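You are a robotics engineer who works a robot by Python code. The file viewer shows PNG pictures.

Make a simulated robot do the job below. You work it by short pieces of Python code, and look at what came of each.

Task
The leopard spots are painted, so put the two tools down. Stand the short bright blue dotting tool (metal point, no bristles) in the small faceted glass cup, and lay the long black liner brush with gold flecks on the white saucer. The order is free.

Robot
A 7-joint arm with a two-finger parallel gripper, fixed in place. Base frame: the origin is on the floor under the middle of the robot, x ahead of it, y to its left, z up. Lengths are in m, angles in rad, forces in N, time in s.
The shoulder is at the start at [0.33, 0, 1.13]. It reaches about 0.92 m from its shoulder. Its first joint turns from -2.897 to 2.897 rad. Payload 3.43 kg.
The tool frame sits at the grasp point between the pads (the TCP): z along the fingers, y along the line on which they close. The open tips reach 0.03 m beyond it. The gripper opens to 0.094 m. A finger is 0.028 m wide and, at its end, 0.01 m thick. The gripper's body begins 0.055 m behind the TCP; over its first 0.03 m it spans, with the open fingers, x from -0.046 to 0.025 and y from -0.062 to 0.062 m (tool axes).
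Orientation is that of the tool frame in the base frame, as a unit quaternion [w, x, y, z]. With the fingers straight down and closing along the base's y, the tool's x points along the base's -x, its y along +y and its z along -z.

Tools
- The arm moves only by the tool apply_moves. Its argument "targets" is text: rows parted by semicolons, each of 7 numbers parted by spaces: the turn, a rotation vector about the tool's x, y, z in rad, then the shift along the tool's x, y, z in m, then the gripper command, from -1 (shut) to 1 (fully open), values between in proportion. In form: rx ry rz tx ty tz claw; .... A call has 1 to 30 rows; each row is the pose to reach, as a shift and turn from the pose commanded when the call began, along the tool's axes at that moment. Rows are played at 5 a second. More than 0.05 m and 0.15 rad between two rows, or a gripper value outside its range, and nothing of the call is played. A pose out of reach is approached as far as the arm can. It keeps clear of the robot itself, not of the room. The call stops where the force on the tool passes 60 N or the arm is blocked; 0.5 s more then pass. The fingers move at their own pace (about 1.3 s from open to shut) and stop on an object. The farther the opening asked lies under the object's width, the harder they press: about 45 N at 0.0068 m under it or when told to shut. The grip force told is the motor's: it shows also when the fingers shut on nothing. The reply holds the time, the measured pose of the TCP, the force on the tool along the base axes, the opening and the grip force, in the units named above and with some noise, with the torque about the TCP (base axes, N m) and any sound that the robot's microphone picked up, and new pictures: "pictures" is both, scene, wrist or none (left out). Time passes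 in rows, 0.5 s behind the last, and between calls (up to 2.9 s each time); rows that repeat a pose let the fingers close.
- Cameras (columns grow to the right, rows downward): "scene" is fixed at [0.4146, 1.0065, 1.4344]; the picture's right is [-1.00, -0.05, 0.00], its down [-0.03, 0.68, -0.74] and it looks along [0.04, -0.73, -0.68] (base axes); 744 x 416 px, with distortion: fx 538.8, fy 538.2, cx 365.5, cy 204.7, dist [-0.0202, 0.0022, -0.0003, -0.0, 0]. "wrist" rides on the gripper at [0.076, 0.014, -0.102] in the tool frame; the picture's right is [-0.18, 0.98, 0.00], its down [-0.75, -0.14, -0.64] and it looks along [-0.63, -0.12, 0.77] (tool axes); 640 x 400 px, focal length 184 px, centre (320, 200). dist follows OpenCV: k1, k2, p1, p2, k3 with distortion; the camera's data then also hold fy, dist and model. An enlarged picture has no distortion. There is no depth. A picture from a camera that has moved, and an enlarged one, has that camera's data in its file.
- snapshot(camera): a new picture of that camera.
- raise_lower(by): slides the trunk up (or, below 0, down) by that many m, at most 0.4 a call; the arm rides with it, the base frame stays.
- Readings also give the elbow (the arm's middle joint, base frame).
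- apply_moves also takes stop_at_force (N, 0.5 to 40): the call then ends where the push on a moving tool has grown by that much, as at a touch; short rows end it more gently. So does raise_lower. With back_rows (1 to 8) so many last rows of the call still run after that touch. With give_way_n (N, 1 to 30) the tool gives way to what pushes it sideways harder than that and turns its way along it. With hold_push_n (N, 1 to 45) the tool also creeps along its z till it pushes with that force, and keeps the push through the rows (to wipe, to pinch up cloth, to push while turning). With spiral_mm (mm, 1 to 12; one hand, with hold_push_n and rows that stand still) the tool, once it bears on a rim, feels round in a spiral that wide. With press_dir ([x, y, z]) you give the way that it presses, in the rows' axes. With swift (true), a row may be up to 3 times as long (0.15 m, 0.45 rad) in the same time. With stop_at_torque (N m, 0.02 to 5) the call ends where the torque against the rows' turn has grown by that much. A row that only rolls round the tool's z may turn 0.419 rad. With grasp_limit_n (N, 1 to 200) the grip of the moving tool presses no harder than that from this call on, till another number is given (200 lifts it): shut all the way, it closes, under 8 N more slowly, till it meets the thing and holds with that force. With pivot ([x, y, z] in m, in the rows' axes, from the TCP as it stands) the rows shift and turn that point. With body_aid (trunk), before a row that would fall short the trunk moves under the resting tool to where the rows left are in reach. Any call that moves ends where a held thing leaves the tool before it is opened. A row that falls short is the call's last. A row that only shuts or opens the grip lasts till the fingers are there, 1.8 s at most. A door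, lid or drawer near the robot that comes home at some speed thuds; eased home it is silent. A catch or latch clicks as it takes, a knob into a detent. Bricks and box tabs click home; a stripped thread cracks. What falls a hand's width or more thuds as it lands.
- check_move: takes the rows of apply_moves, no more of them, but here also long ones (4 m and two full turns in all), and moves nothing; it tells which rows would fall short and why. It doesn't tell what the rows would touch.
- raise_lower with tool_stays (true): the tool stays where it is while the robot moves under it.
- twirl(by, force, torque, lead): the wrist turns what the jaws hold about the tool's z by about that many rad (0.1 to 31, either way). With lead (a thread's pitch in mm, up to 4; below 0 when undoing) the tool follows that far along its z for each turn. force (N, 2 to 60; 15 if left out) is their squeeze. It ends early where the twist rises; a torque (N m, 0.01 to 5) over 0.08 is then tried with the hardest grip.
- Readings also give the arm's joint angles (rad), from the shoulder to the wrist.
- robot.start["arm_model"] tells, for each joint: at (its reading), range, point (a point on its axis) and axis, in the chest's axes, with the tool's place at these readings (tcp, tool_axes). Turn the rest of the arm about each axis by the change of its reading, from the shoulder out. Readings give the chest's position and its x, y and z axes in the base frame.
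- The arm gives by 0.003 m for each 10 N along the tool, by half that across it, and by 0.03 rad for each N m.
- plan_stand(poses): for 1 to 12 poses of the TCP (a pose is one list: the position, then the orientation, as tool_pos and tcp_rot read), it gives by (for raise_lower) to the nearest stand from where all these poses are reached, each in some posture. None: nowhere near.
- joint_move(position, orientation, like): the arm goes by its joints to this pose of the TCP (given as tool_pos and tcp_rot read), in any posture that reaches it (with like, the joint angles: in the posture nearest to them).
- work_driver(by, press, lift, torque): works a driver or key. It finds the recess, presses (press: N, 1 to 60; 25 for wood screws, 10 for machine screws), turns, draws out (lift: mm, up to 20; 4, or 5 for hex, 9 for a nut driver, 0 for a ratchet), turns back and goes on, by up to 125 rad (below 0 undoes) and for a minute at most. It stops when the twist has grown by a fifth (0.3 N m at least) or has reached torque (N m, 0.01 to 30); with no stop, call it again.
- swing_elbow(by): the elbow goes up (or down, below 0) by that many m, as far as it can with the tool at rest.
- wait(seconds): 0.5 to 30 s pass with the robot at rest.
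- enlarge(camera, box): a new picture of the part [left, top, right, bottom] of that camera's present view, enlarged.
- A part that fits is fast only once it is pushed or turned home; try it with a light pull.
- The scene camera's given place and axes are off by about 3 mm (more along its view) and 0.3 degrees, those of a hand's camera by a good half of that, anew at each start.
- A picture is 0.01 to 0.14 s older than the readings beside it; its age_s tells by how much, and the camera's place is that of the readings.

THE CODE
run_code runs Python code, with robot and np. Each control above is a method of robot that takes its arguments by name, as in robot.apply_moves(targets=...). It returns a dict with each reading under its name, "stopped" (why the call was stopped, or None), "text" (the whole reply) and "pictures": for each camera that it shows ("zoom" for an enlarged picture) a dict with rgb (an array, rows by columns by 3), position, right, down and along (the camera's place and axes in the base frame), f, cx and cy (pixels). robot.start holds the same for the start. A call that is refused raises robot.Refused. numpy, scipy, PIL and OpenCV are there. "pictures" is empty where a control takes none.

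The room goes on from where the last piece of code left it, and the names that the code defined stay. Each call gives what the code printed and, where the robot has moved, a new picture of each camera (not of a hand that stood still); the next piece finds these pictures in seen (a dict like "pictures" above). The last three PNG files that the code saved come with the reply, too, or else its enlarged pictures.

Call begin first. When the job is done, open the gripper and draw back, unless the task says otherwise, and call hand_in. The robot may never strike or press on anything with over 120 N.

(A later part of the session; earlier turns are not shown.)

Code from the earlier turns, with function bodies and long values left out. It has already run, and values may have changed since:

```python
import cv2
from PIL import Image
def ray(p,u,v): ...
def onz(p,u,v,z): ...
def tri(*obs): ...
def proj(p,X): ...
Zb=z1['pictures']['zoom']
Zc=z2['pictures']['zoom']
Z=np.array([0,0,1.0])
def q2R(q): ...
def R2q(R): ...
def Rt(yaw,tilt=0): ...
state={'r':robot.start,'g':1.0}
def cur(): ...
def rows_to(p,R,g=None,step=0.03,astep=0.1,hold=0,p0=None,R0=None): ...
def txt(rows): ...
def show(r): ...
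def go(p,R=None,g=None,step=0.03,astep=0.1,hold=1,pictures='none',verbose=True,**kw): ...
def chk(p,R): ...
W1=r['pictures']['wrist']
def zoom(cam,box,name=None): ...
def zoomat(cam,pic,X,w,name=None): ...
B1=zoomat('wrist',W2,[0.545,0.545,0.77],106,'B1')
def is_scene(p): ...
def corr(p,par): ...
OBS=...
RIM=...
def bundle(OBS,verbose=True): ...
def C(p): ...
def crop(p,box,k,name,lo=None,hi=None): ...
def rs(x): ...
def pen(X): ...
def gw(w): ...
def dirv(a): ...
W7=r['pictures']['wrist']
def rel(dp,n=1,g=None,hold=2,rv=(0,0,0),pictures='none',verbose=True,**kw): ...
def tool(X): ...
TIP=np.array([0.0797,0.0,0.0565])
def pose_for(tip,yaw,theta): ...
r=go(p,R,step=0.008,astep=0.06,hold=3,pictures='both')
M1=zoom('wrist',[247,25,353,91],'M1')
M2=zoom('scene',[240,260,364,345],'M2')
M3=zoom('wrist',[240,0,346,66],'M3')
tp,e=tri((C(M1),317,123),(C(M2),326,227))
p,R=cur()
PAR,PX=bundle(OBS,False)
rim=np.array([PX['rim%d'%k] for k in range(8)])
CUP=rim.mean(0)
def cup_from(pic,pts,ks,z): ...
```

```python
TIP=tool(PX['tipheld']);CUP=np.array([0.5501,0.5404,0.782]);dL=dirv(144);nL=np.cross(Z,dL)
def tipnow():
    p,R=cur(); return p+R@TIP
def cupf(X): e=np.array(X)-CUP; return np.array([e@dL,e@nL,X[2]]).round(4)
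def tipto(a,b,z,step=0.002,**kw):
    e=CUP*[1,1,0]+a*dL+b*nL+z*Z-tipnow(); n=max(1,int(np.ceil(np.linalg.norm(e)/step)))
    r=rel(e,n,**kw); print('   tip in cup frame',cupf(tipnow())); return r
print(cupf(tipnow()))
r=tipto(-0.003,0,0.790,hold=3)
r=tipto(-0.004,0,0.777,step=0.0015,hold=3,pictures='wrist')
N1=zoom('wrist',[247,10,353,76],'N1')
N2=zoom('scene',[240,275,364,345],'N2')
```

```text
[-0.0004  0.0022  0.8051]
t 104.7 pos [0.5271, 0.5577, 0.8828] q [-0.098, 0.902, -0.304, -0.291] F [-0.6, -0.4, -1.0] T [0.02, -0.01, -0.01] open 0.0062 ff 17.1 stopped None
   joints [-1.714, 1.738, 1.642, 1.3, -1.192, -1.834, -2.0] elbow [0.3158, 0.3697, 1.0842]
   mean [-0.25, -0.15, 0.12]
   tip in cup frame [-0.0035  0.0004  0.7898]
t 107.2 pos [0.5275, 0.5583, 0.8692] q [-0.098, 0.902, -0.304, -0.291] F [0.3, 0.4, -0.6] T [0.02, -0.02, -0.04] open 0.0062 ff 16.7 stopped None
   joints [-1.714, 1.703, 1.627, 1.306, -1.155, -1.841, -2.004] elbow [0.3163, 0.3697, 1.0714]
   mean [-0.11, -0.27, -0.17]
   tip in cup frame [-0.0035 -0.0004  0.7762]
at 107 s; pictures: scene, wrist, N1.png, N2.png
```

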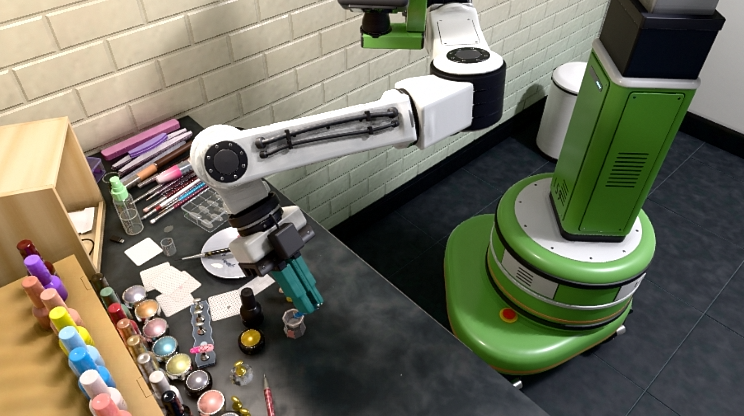

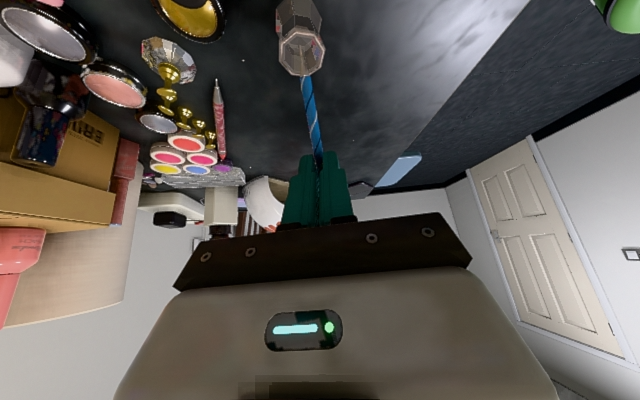

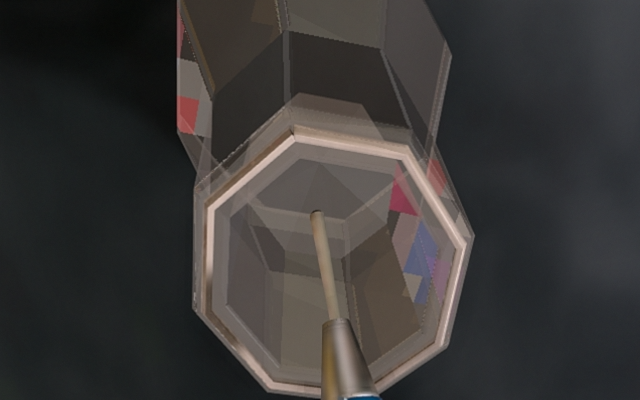

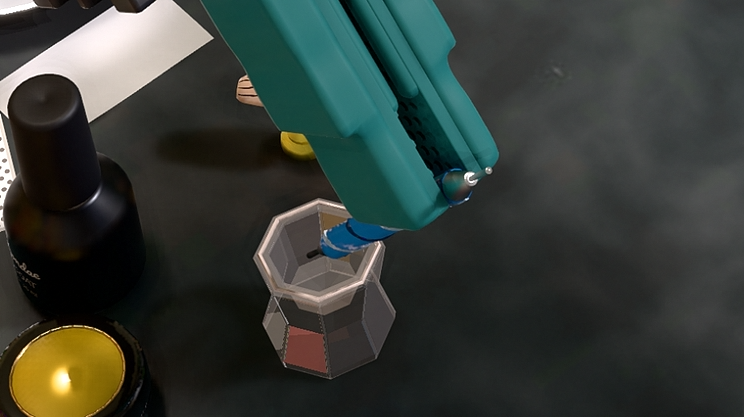

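```python
print(cupf(tri((C(N1),317,213),(C(N2),308,255))[0]),cupf(cup_from(N1,[(294,131),(407,150),(465,238),(441,344),(274,385),(207,305),(211,205)],[6,7,0,1,3,4,5],0.782)[0]))
r=tipto(-0.006,0,0.7705,step=0.001,hold=4,pictures='wrist')
N1=zoom('wrist',[247,20,353,86],'N1')
N2=zoom('scene',[240,275,364,345],'N2')
crop(N2,[240,180,420,390],4,'N2c');
```

```text
[-0.0035 -0.001   0.7778] [ 0.0005 -0.0008  0.782 ]
t 109.5 pos [0.5296, 0.557, 0.864] q [-0.098, 0.902, -0.304, -0.291] F [-0.6, 0.0, -0.2] T [0.0, -0.01, 0.02] open 0.0062 ff 17.0 stopped None
   joints [-1.712, 1.681, 1.607, 1.311, -1.129, -1.857, -2.005] elbow [0.3159, 0.37, 1.0643]
   mean [0.16, -0.29, 0.07]
   tip in cup frame [-0.006  -0.0005  0.771 ]
at 110 s; pictures: scene, wrist, N1.png, N2.png, N2c.png
```

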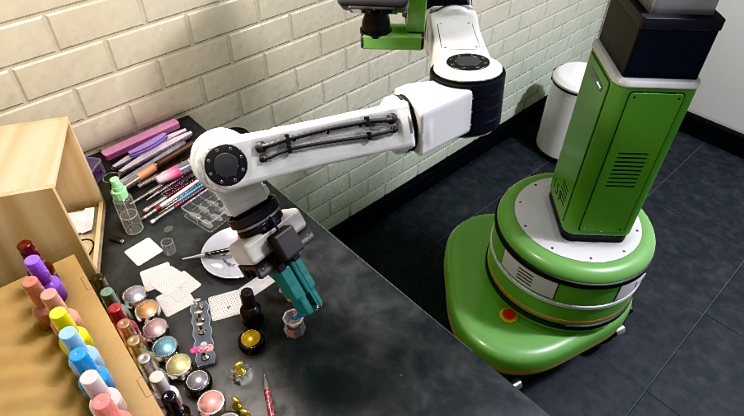

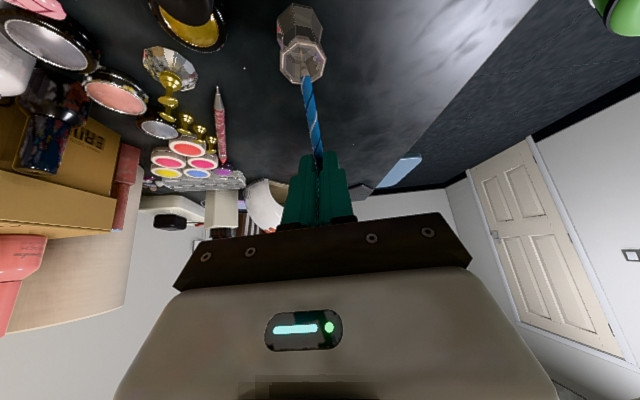

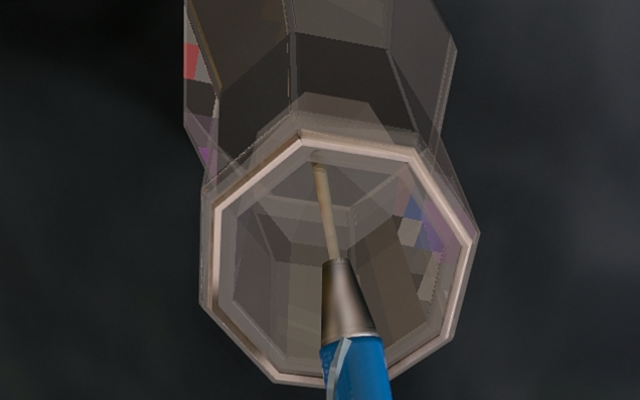

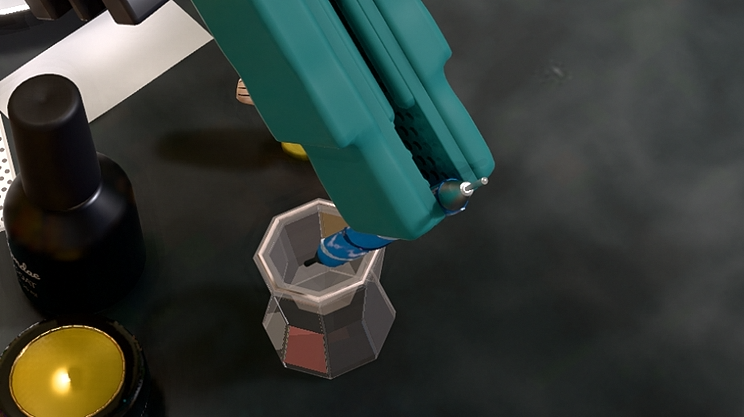

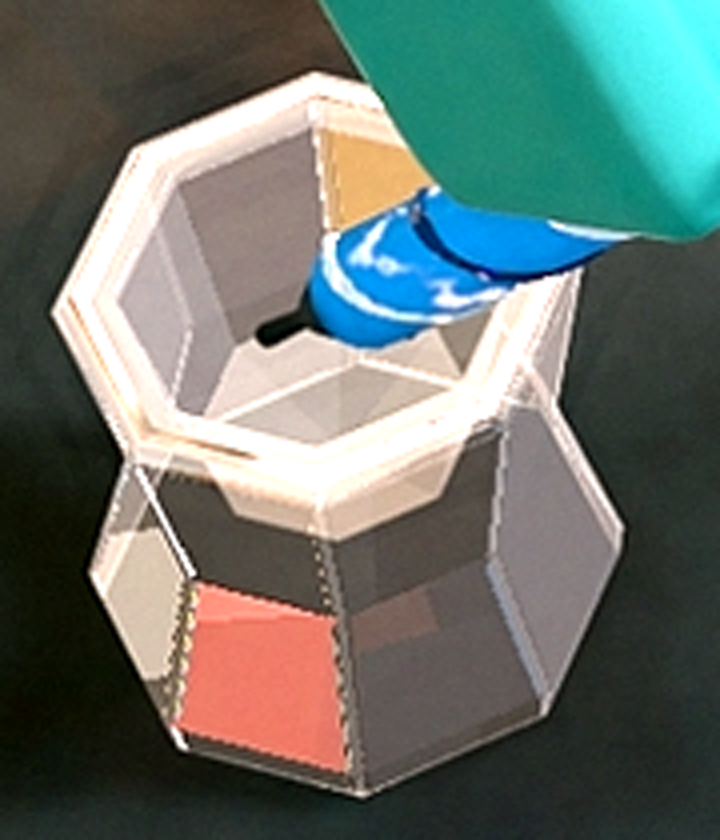

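```python
print(cupf(tri((C(N1),317,153),(C(N2),306,264))[0]))
REF=zoom('wrist',[255,60,361,126])
def pen_shift():
    z=zoom('wrist',[255,60,361,126])
    def m(p):
        a=p['rgb'].astype(int); return ((a[...,2]-a[...,0])>45)&((a[...,2]-a[...,1])>15)
    out=[]
    for p in (REF,z):
        k=m(p); ys,xs=np.nonzero(k[:, 200:400]); out.append((np.percentile(ys,0.5),xs.mean()))
    return np.array(out[1])-np.array(out[0])
for i in range(5):
    t=cupf(tipnow())
    r=rel(-0.0009*Z+(-0.0003 if t[0]>-0.0068 else 0)*dL,1,hold=6,verbose=False)
    f=np.array(r['mean force']);sh=pen_shift();print(cupf(tipnow()),f,r['torque'],sh)
    if f[2]>0.8 or abs(sh[0])>3: break
N1=zoom('wrist',[247,20,353,86],'N1')
N2=zoom('scene',[240,275,364,345],'N2')
crop(N2,[240,180,420,390],4,'N2c');
```

```text
[-0.0055 -0.0005  0.7719]
[-0.0063  0.0002  0.7704] [-0.14  0.    0.23] [-0.01, 0.0, -0.03] [0.     0.0046]
[-0.0054 -0.0015  0.7684] [ 0.03 -0.13  0.09] [-0.04, 0.0, 0.0] [ 0.     -0.1126]
[-0.006  -0.0003  0.7683] [-0.28 -0.16 -0.15] [0.01, -0.01, -0.03] [ 0.     -0.1604]
[-0.006  -0.0005  0.7679] [0.16 0.25 0.14] [-0.02, 0.02, -0.01] [ 0.     -0.1827]
[-0.0076  0.0001  0.7663] [ 0.04 -0.08 -0.13] [0.0, -0.02, 0.02] [ 0.     -0.1333]
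at 117 s; pictures: scene, wrist, N1.png, N2.png, N2c.png
```

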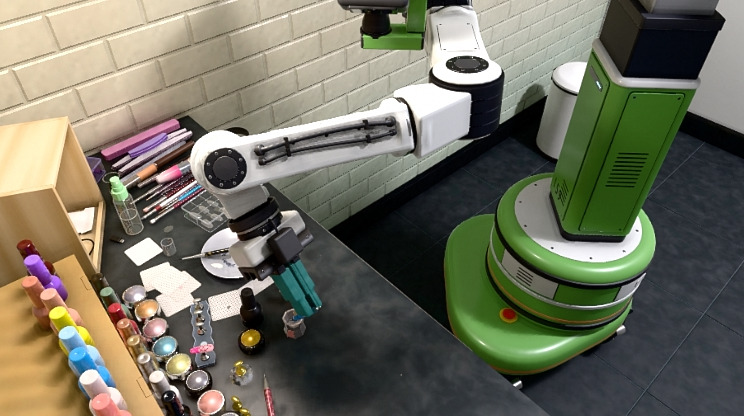

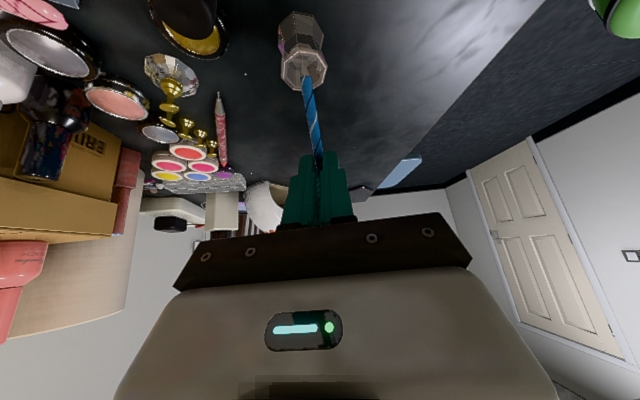

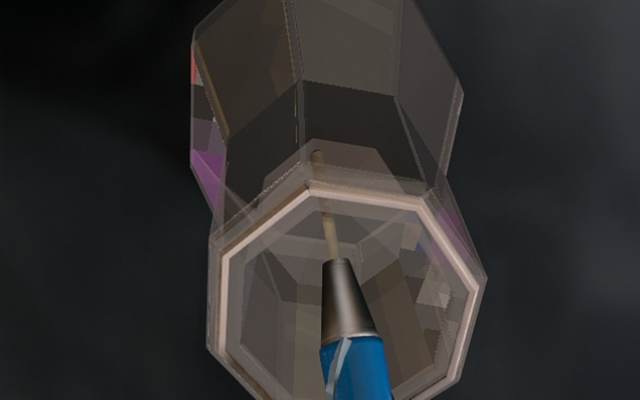

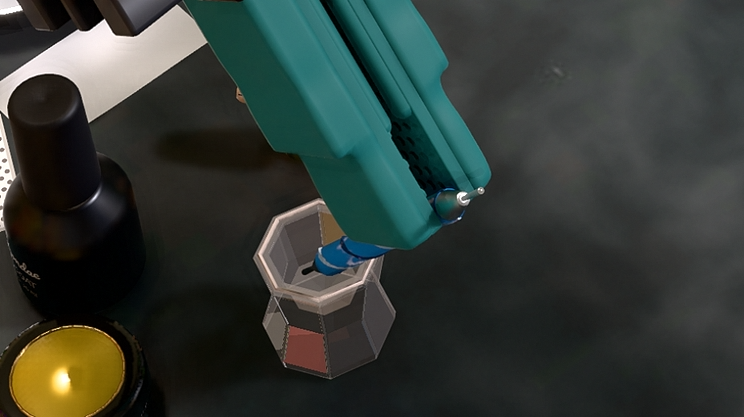

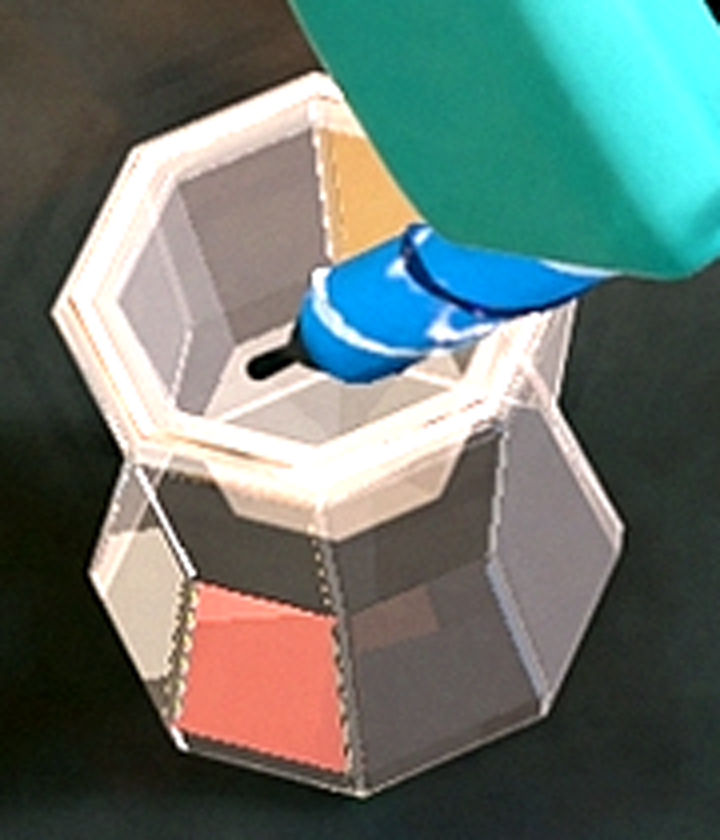

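```python
print(cupf(tri((C(N1),317,153),(C(N2),304,272))[0]))
for i in range(5):
    t=cupf(tipnow())
    r=rel(-0.0006*Z,1,hold=7,verbose=False)
    f=np.array(r['mean force']);sh=pen_shift();print(cupf(tipnow()),f,r['torque'],sh)
    if f[2]>0.5 or abs(sh[0])>2: break
N1=zoom('wrist',[247,25,353,91],'N1')
N2=zoom('scene',[240,275,364,345],'N2')
crop(N2,[240,180,420,390],4,'N2c');
```

```text
[-0.0076  0.0003  0.7659]
[-0.0067  0.0003  0.7658] [0.08 0.05 0.06] [0.06, -0.01, 0.04] [ 0.     -0.1418]
[-0.0067  0.0003  0.7658] [0.15 0.1  0.02] [0.02, 0.04, -0.01] [ 0.     -0.1534]
[-0.0074 -0.0002  0.7633] [-0.2   0.29  0.87] [-0.05, -0.02, 0.03] [ 0.     -0.1132]
at 122 s; pictures: scene, wrist, N1.png, N2.png, N2c.png
```

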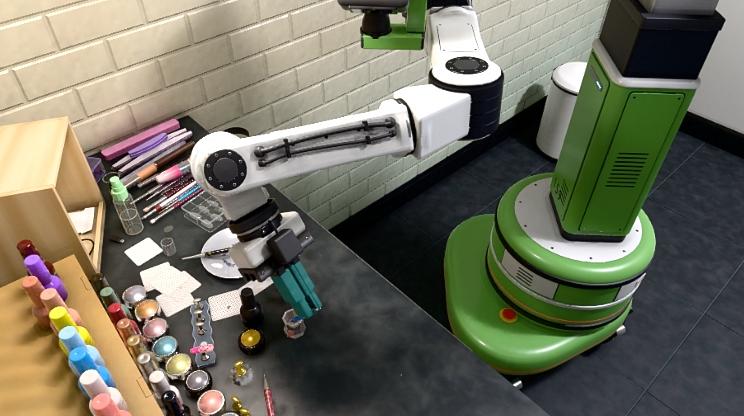

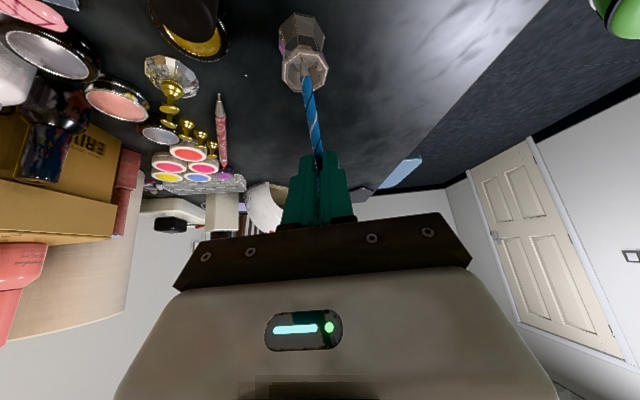

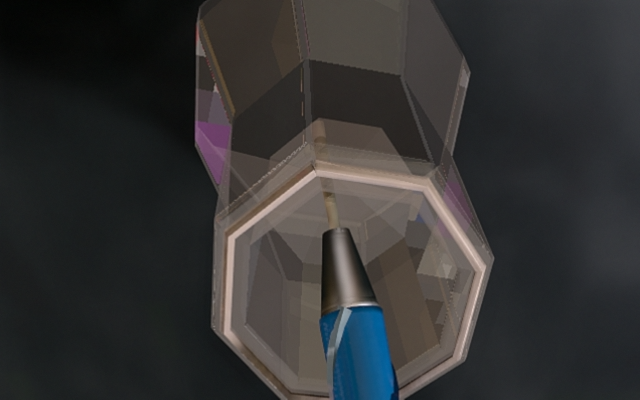

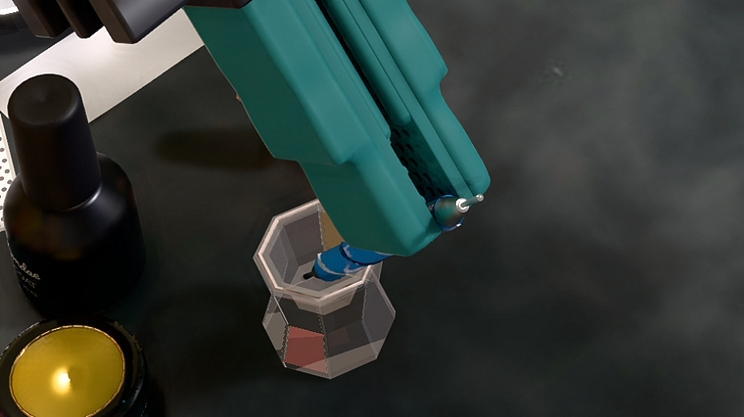

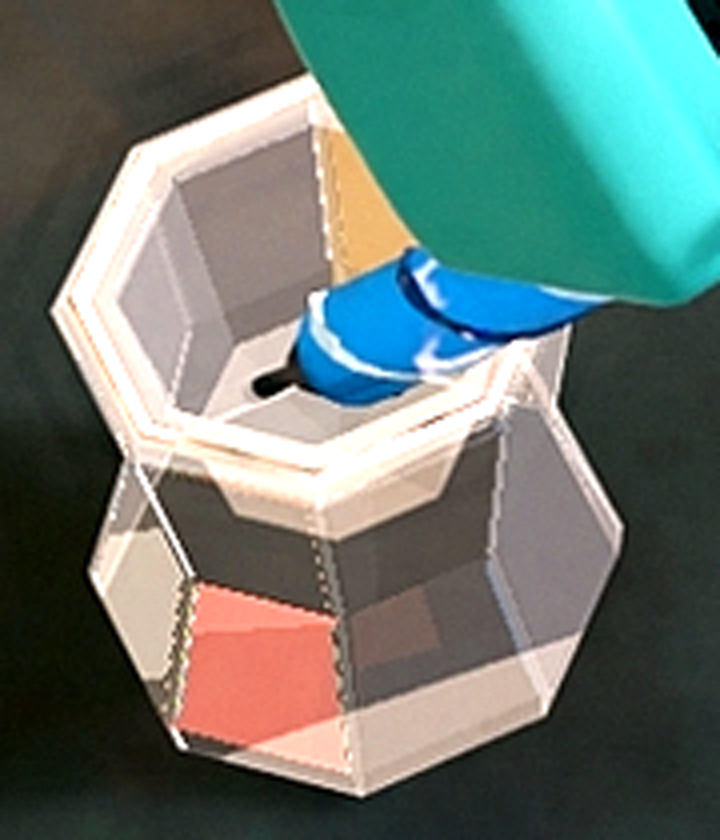

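```python
tp=tri((C(N1),319,122),(C(N2),305.5,276.5))[0];print(cupf(tp),tool(tp),TIP)
rows=[[0,0.05*i/8,0,0,0,0,state['g']] for i in range(1,9)];rows+=[rows[-1]]*6
r=robot.apply_moves(targets=txt(rows),pivot=[float(v) for v in TIP],pictures='none');state['r']=r;show(r);print(r.get('mean force'),cupf(tipnow()))
p,R=cur();ax=R@np.array([np.cos(np.radians(18)),0,np.sin(np.radians(18))]);print('lean',np.degrees(np.arccos(-ax[2])))
N1=zoom('wrist',[247,25,353,91],'N1')
N2=zoom('scene',[240,275,364,345],'N2')
crop(N2,[240,180,420,390],4,'N2c');
```

```text
[-0.0069 -0.0007  0.7652] [ 0.0791 -0.0004  0.0553] [0.0806 0.0001 0.0565]
t 125.0 pos [0.5271, 0.5585, 0.8551] q [-0.089, 0.91, -0.304, -0.268] F [0.0, 0.8, -0.3] T [0.0, 0.01, -0.01] open 0.0062 ff 17.2 stopped None
   joints [-1.726, 1.691, 1.632, 1.297, -1.189, -1.805, -2.005] elbow [0.3136, 0.3685, 1.0648]
[-0.12, -0.23, -0.06] [-0.0078 -0.0003  0.7639]
lean 39.19848874172725
at 125 s; pictures: scene, wrist, N1.png, N2.png, N2c.png
```

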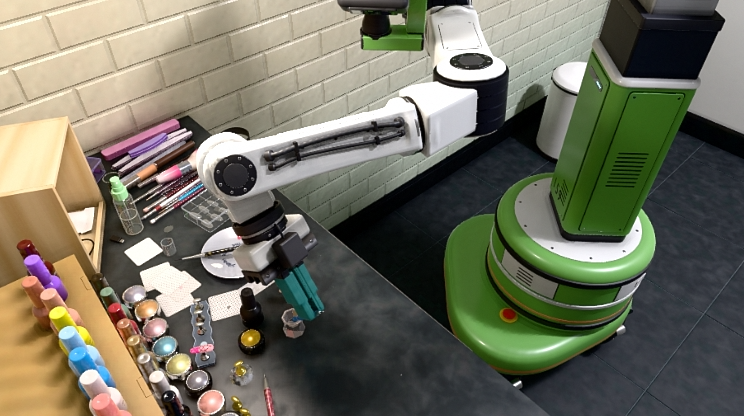

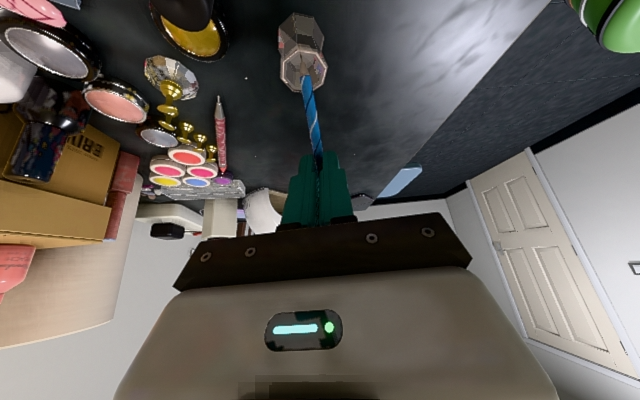

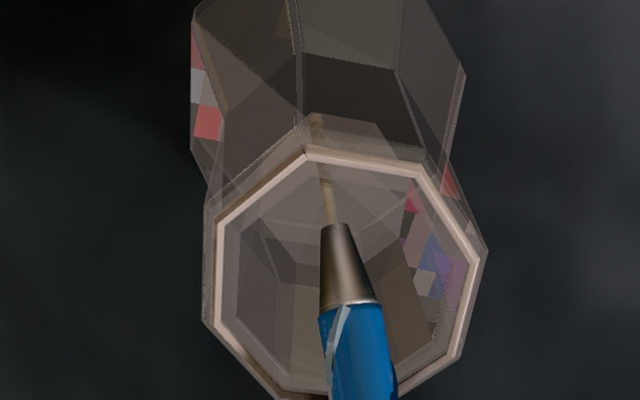

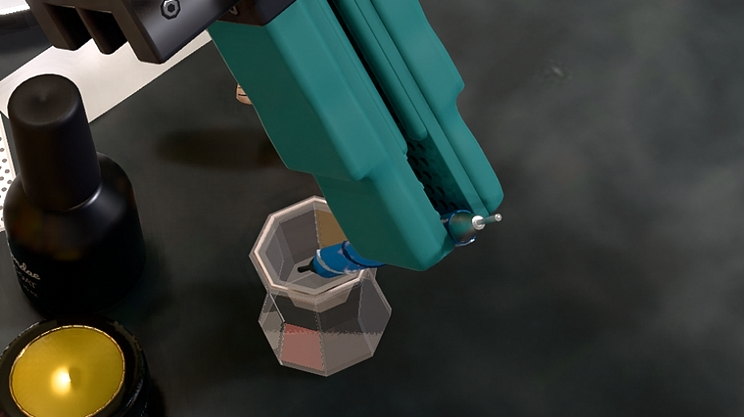

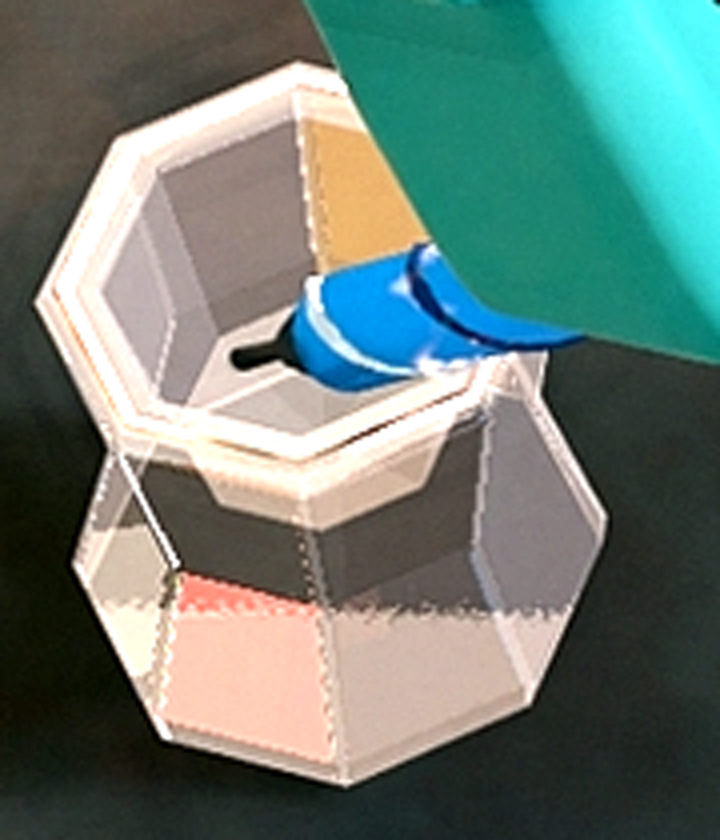

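```python
tp=tri((C(N1),315,116),(C(N2),299,269))[0];print(cupf(tp),tool(tp))
print(cupf(cup_from(N1,[(308,152),(420,171),(479,252),(453,355),(283,395),(218,323),(218,222)],[6,7,0,1,3,4,5],0.782)[0]))
g0=gw(0.003);g1=gw(0.0115)
rows=[[0,0,0,0,0,0,g0+(g1-g0)*i/10] for i in range(1,11)]+[[0,0,0,0,0,0,g1]]*4
r=robot.apply_moves(targets=txt(rows),pictures='none');state['r']=r;state['g']=g1;show(r);print(r['text'])
O1=zoom('wrist',[220,10,400,190],'O1')
O2=zoom('scene',[240,275,364,345],'O2')
r=robot.wait(seconds=2);state['r']=r
O3=zoom('scene',[240,275,364,345],'O3')
```

```text
[-0.0087 -0.0003  0.7669] [0.0797 0.0001 0.0536]
[-0.0003 -0.0004  0.782 ]
t 128.6 pos [0.5283, 0.5582, 0.855] q [-0.089, 0.91, -0.305, -0.268] F [0.3, 0.2, 0.0] T [-0.02, 0.01, -0.01] open 0.0118 ff 0.1 stopped None
   joints [-1.724, 1.689, 1.632, 1.292, -1.189, -1.806, -2.004] elbow [0.3129, 0.3696, 1.0642]
clock: 128.6
tool_pos: [0.5283, 0.5582, 0.855]
tcp_rot: [-0.089, 0.91, -0.305, -0.268]
contact_force: [0.3, 0.2, 0.0]
mean force: [-0.09, 0.03, 0.08]
torque: [-0.02, 0.01, -0.01]
opening: 0.0118
finger_force: 0.1
joint angles: [-1.724, 1.689, 1.632, 1.292, -1.189, -1.806, -2.004]
elbow: [0.3129, 0.3696, 1.0642]
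joints allow a turn about the tool's z of: [1.222, -1.047]
trunk travel left (down, up): [-0.216, 0.394]
chest position: [0.3299, 0.0005, 1.0213]
chest axes: [[1.0, 0.0, -0.0001], [0.0, 1.0, -0.0002], [0.0001, 0.0002, 1.0]]
at 131 s; pictures: scene, wrist, O1.png, O2.png, O3.png
```

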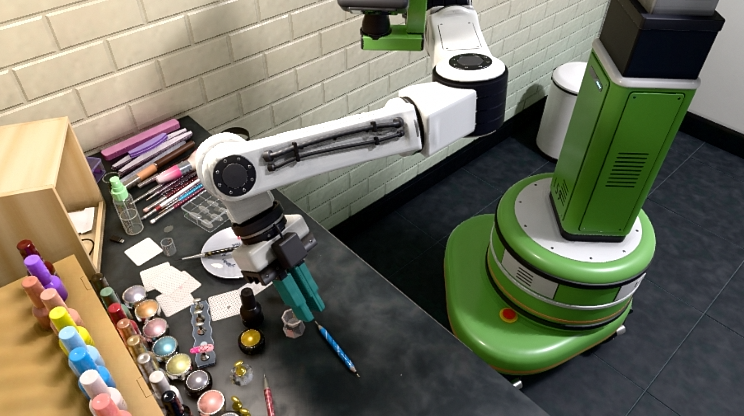

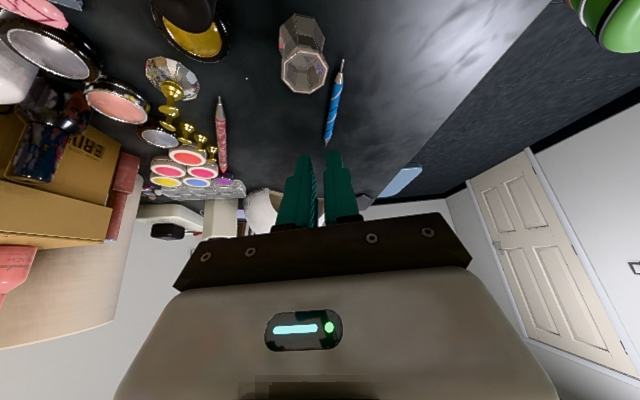

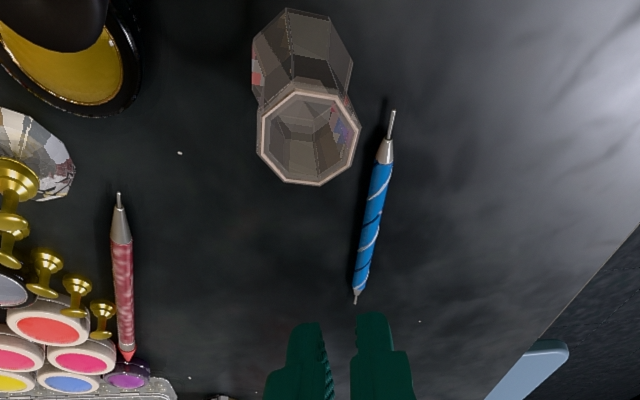

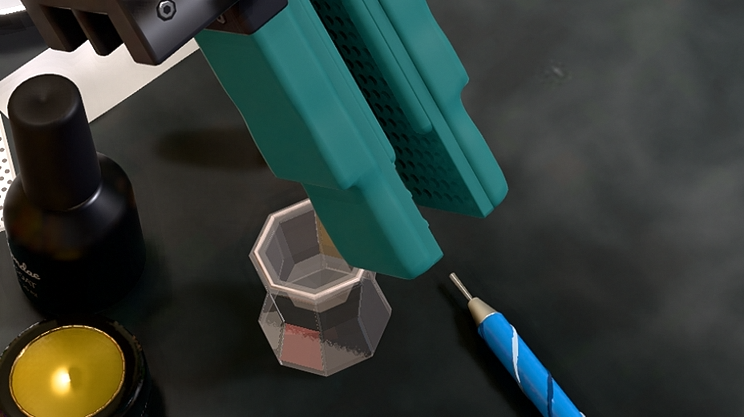

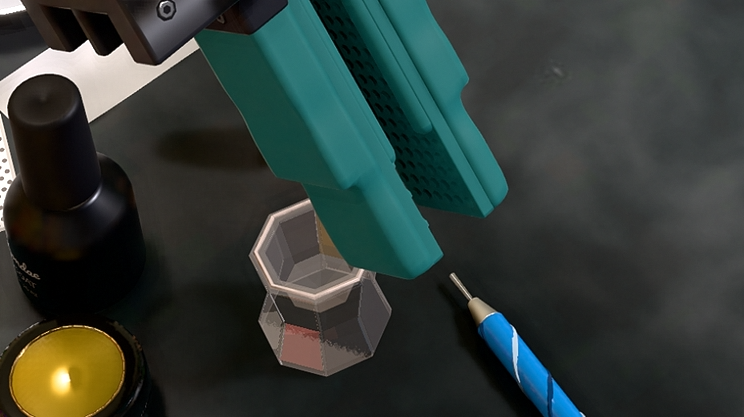

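```python
r=rel([0,0,0.05],4,g=gw(0.026),hold=1)
r=go([0.47,0.60,0.88],Rt(127,0),step=0.02,astep=0.08,hold=3)
r=go([0.455,0.62,0.83],Rt(127,-10),step=0.015,astep=0.08,hold=4,pictures='both')
Wp=r['pictures']['wrist']
P1=zoomat('wrist',Wp,[0.485,0.58,0.754],280,'P1')
P2=zoomat('wrist',Wp,[0.507,0.55,0.754],106,'P2')
P3=zoomat('wrist',Wp,[0.447,0.63,0.754],106,'P3')
```

```text
t 131.8 pos [0.5266, 0.5581, 0.9054] q [-0.089, 0.91, -0.305, -0.267] F [-0.1, -0.8, -0.1] T [0.02, -0.01, 0.03] open 0.0258 ff 0.0 stopped None
   joints [-1.724, 1.794, 1.635, 1.274, -1.281, -1.822, -1.969] elbow [0.3126, 0.363, 1.102]
   mean None
t 134.0 pos [0.4702, 0.5993, 0.8812] q [0.001, 0.895, -0.447, 0.0] F [-0.5, -0.9, 0.3] T [-0.01, 0.01, 0.0] open 0.0258 ff 0.1 stopped None
   joints [-1.901, 1.627, 1.456, 1.005, -1.553, -1.7, -1.321] elbow [0.2466, 0.3598, 1.0454]
t 135.7 pos [0.4573, 0.6207, 0.8277] q [0.04, 0.891, -0.445, 0.078] F [-0.6, -0.2, 0.1] T [-0.04, -0.02, -0.01] open 0.0258 ff 0.0 stopped None
   joints [-1.847, 1.52, 1.429, 0.747, -1.588, -1.707, -1.122] elbow [0.2647, 0.366, 1.0063]
at 136 s; pictures: scene, wrist, P1.png, P2.png, P3.png
```

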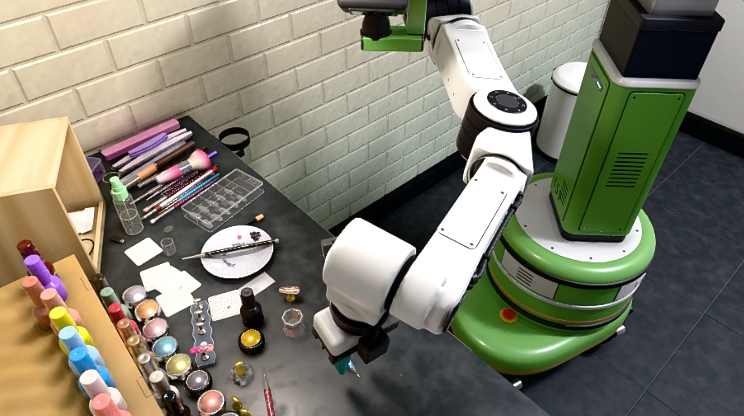

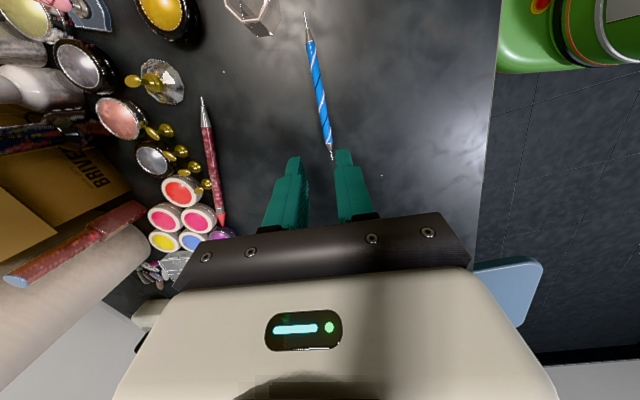

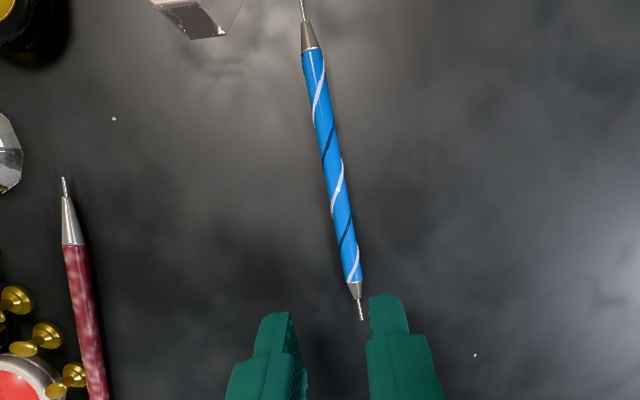

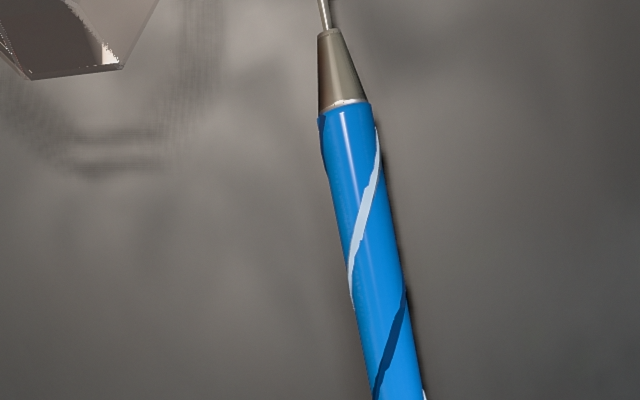

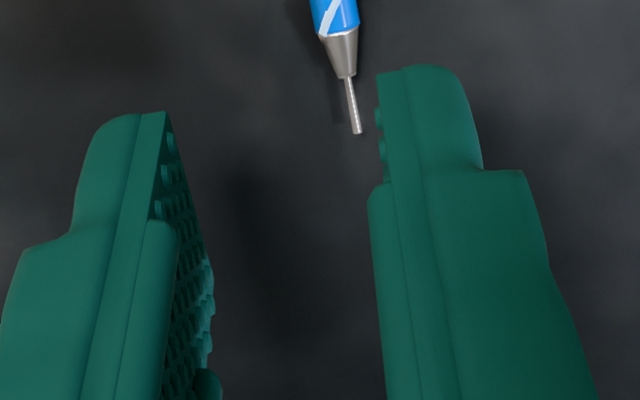

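```python
P4=zoom('wrist',[280,0,333,33],'P4')
P5=zoom('wrist',[306,140,359,173],'P5')
a=cv2.resize(O3['rgb'][250:340,420:540],None,fx=5,fy=5,interpolation=cv2.INTER_CUBIC)
b=cv2.resize(Zb['rgb'][95:185,470:590],None,fx=5,fy=5,interpolation=cv2.INTER_CUBIC)
Image.fromarray(np.hstack([a,b])).save('ends.png')
tA=onz(C(Wp),305,13,0.7538);tB=onz(C(P3),358,133,0.7538);print(tA,tB,np.linalg.norm(tA-tB))
```

```text
[0.5198 0.5275 0.7538] [0.4481 0.6171 0.7538] 0.11476769689043054
at 136 s; pictures: P4.png, P5.png, ends.png
```

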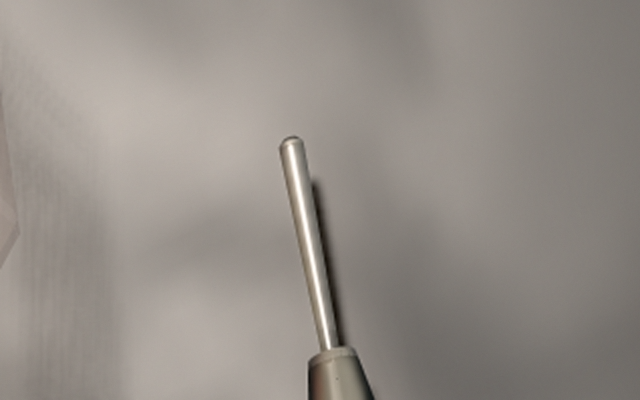

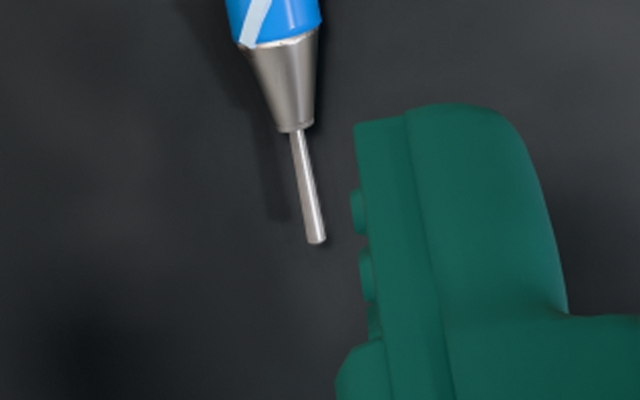

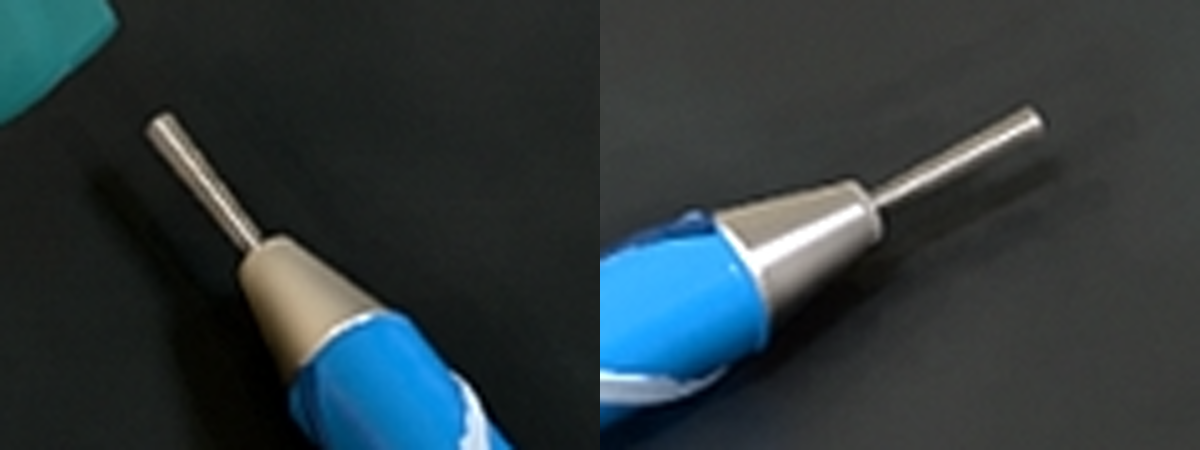

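```python
def Rplace(phi,theta,t0):
    th=np.radians(theta);t=np.radians(t0);u=-(np.sin(th)*dirv(phi)+np.cos(th)*Z);h=dirv(phi-90)
    z=np.sin(t)*u+np.cos(t)*h;x=np.cos(t)*u-np.sin(t)*h
    return np.column_stack([x,np.cross(z,x),z])
tA=onz(C(P4),291,138,0.7538);tB=onz(C(P5),317,242,0.7538);v=tA-tB;yb=np.degrees(np.arctan2(v[1],v[0]));dB=dirv(yb);print(tA,tB,yb,np.linalg.norm(v))
GP=tB+(0.022-0.0029)*dB
chk([GP[0],GP[1],0.782],Rt(yb+180,-30))
TIPn=np.array([0.069,0,0.0741])
for phi in (189,144):
  for th in (4,25,42):
    R=Rplace(phi,th,30);p=np.array([0.551,0.54,0.766])-R@TIPn
    print(phi,th,p,robot.plan_stand(poses=[list(p)+R2q(R)])['text'],'cam',p+R@[0.076,0.014,-0.102],end=' ');chk(p,R)
print('lamp',[onz(C(W1),u,v,0.75) for u,v in [(437,180),(470,163)]],tri((C(W1),470,161),(C(W7),505,151)))
```

```text
[0.5208 0.527  0.7538] [0.4481 0.6172 0.7538] -51.13695773770639 0.11580513865810904
every row is in reach
189 4 [0.549  0.5096 0.8626] by: 0.0 cam [0.556  0.3828 0.8468] every row is in reach
189 25 [0.5152 0.5043 0.8537] by: 0.0 cam [0.5286 0.3785 0.8344] every row is in reach
189 42 [0.4917 0.5006 0.8379] by: 0.0 cam [0.5109 0.3757 0.8176] every row is in reach
144 4 [0.5281 0.52   0.8626] by: 0.0 cam [0.4434 0.4254 0.8468] every row is in reach
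144 25 [0.5005 0.54   0.8537] by: 0.0 cam [0.421  0.4416 0.8344] every row is in reach
144 42 [0.4812 0.5541 0.8379] by: 0.0 cam [0.4065 0.4521 0.8176] every row is in reach
lamp [array([0.3272, 0.7787, 0.75  ]), array([0.2783, 0.7832, 0.75  ])] (array([0.2827, 0.7546, 0.7732]), [0.0017, 0.0017])
at 136 s; pictures: scene, wrist
```

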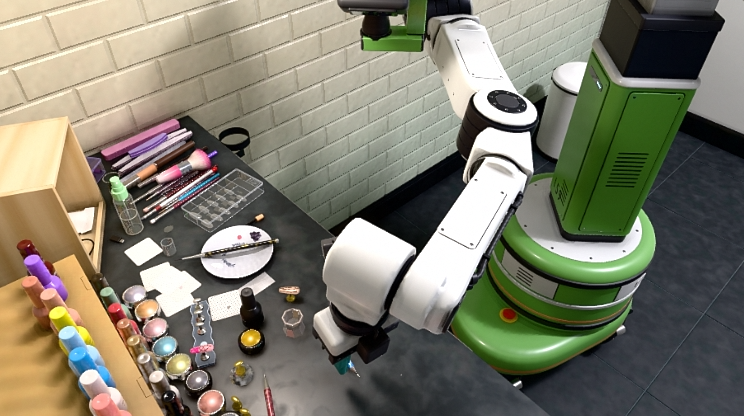

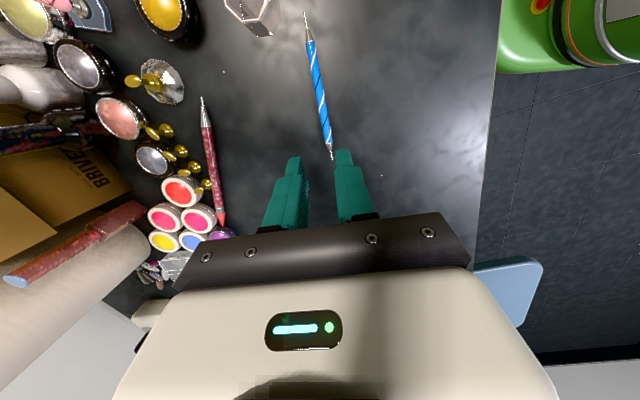

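```python
RP=Rt(yb+180,-30)
r=go([GP[0],GP[1],0.815],RP,g=gw(0.022),step=0.01,astep=0.05,hold=3)
r=go([GP[0],GP[1],0.797],RP,step=0.003,hold=3,pictures='both')
K1=zoom('wrist',[200,40,440,210],'K1')
print(GP)
```

```text
t 137.8 pos [0.4592, 0.6031, 0.816] q [0.11, 0.872, -0.416, 0.233] F [-0.2, -0.2, 0.7] T [-0.01, 0.05, 0.0] open 0.022 ff 0.0 stopped None
   joints [-1.78, 1.438, 1.333, 0.48, -1.733, -1.859, -0.997] elbow [0.2895, 0.3678, 0.9807]
t 139.9 pos [0.4597, 0.6017, 0.7981] q [0.11, 0.872, -0.416, 0.233] F [0.0, 0.2, 0.2] T [-0.01, 0.03, -0.02] open 0.022 ff 0.1 stopped None
   joints [-1.78, 1.412, 1.332, 0.482, -1.717, -1.838, -0.988] elbow [0.2892, 0.3663, 0.9712]
[0.4601 0.6023 0.7538]
at 140 s; pictures: scene, wrist, K1.png
```

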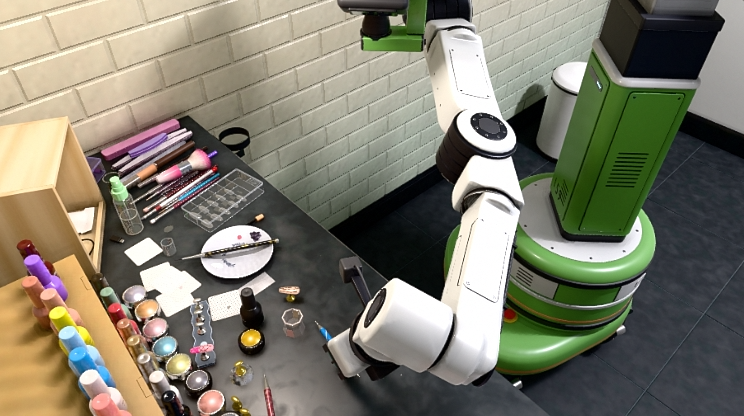

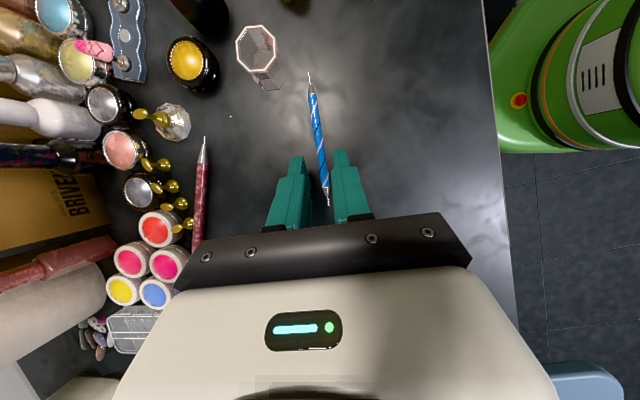

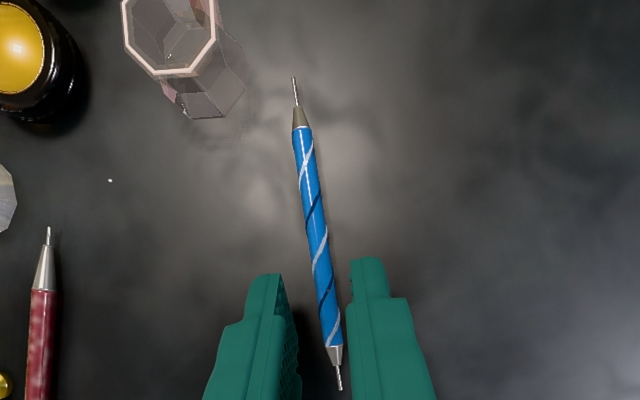

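```python
print(tool(onz(C(K1),293,77,0.7538)),tool(onz(C(K1),341,390,0.7538)))
p,R=cur();e=GP-p;e[2]=-0.009;print(e)
r=rel(e,4,hold=3)
r=rel([0,0,-0.010],20,hold=0,stop_at_force=2.5)
r=robot.wait(seconds=1);state['r']=r;show(r);print(r.get('mean force'))
K1=zoom('wrist',[200,40,440,220],'K1')
```

```text
[0.0613 0.0007 0.0863] [-0.0399  0.0005  0.0282]
[ 0.0004  0.0006 -0.009 ]
t 141.4 pos [0.4592, 0.6019, 0.7883] q [0.11, 0.872, -0.416, 0.233] F [-0.2, -0.3, -0.2] T [-0.02, -0.02, -0.03] open 0.022 ff 0.0 stopped None
   joints [-1.775, 1.401, 1.333, 0.464, -1.709, -1.827, -0.972] elbow [0.2936, 0.367, 0.9666]
   mean [0.12, 0.2, -0.36]
t 144.8 pos [0.4591, 0.6013, 0.783] q [0.11, 0.872, -0.416, 0.233] F [-0.5, -1.5, 1.5] T [-0.02, 0.0, 0.02] open 0.0221 ff 1.0 stopped stopped in row 14: the force on the tool changed by as much as was asked; the commanded pose now lies on the row's line, as far along as the tool got
   joints [-1.77, 1.395, 1.332, 0.456, -1.703, -1.824, -0.965] elbow [0.293, 0.3672, 0.9629]
   mean None
t 145.8 pos [0.4591, 0.6013, 0.783] q [0.11, 0.872, -0.416, 0.233] F [0.3, -0.8, 1.3] T [-0.07, 0.0, -0.01] open 0.0221 ff 0.2 stopped None
   joints [-1.77, 1.395, 1.332, 0.454, -1.703, -1.824, -0.965] elbow [0.293, 0.3672, 0.9629]
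[-0.16, -0.85, 1.32]
at 146 s; pictures: scene, wrist, K1.png
```

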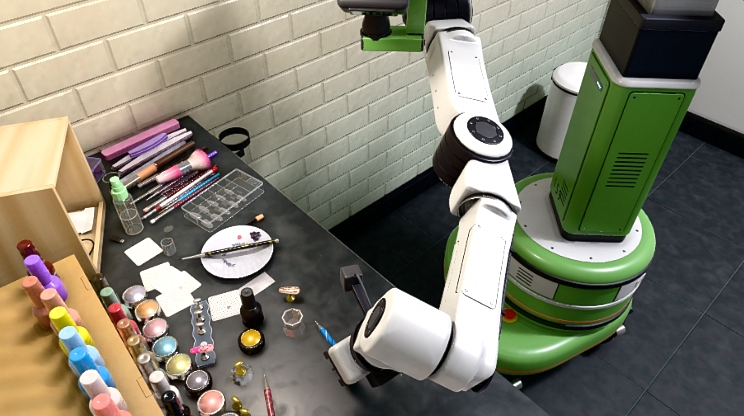

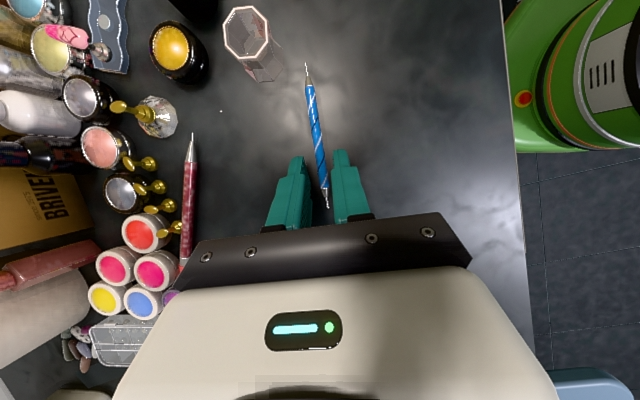

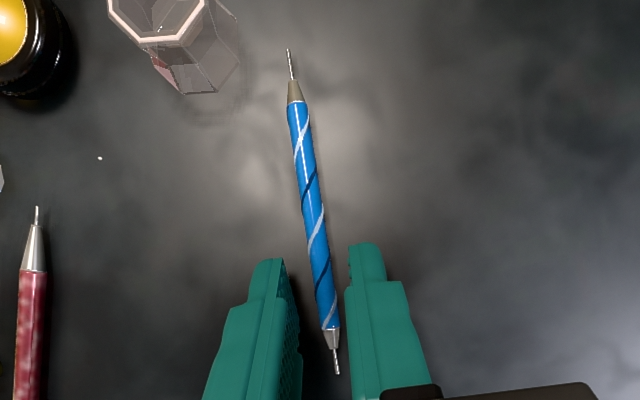

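```python
r=rel([0,0,0.0004],1,hold=3)
r=rel([0,0,0],1,g=gw(0.011),hold=2)
r=rel([0,0,0],1,g=-1,hold=5,grasp_limit_n=20)
K1=zoom('wrist',[200,40,440,220],'K1')
r=rel([0,0,0.015],6,hold=3,pictures='both')
L1=zoom('wrist',[200,40,440,220],'L1')
```

```text
t 146.6 pos [0.4591, 0.6013, 0.783] q [0.11, 0.872, -0.416, 0.233] F [-0.2, -0.6, 1.3] T [-0.06, 0.03, 0.0] open 0.0221 ff 0.4 stopped None
   joints [-1.77, 1.395, 1.332, 0.454, -1.703, -1.824, -0.965] elbow [0.293, 0.3672, 0.9629]
   mean [0.19, -0.85, 1.27]
t 147.8 pos [0.4588, 0.6016, 0.783] q [0.11, 0.872, -0.415, 0.233] F [1.0, 0.0, 1.1] T [-0.01, 0.01, 0.04] open 0.0113 ff 0.0 stopped None
   joints [-1.766, 1.396, 1.332, 0.445, -1.703, -1.826, -0.962] elbow [0.2949, 0.3647, 0.9631]
   mean [0.21, -0.26, 1.18]
t 149.8 pos [0.4585, 0.6027, 0.7834] q [0.11, 0.872, -0.415, 0.233] F [0.4, -0.6, 2.2] T [0.01, 0.01, -0.01] open 0.0062 ff 35.0 stopped None
   joints [-1.763, 1.396, 1.332, 0.44, -1.703, -1.827, -0.958] elbow [0.2948, 0.3682, 0.9627]
   mean [0.06, -0.61, 1.62]
t 151.7 pos [0.4593, 0.6027, 0.7992] q [0.11, 0.872, -0.415, 0.233] F [0.7, 0.2, -0.7] T [0.0, 0.03, 0.0] open 0.0062 ff 34.8 stopped None
   joints [-1.772, 1.412, 1.318, 0.463, -1.703, -1.847, -0.981] elbow [0.2936, 0.3685, 0.9688]
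   mean [0.23, 0.05, -0.02]
at 152 s; pictures: scene, wrist, K1.png, L1.png
```

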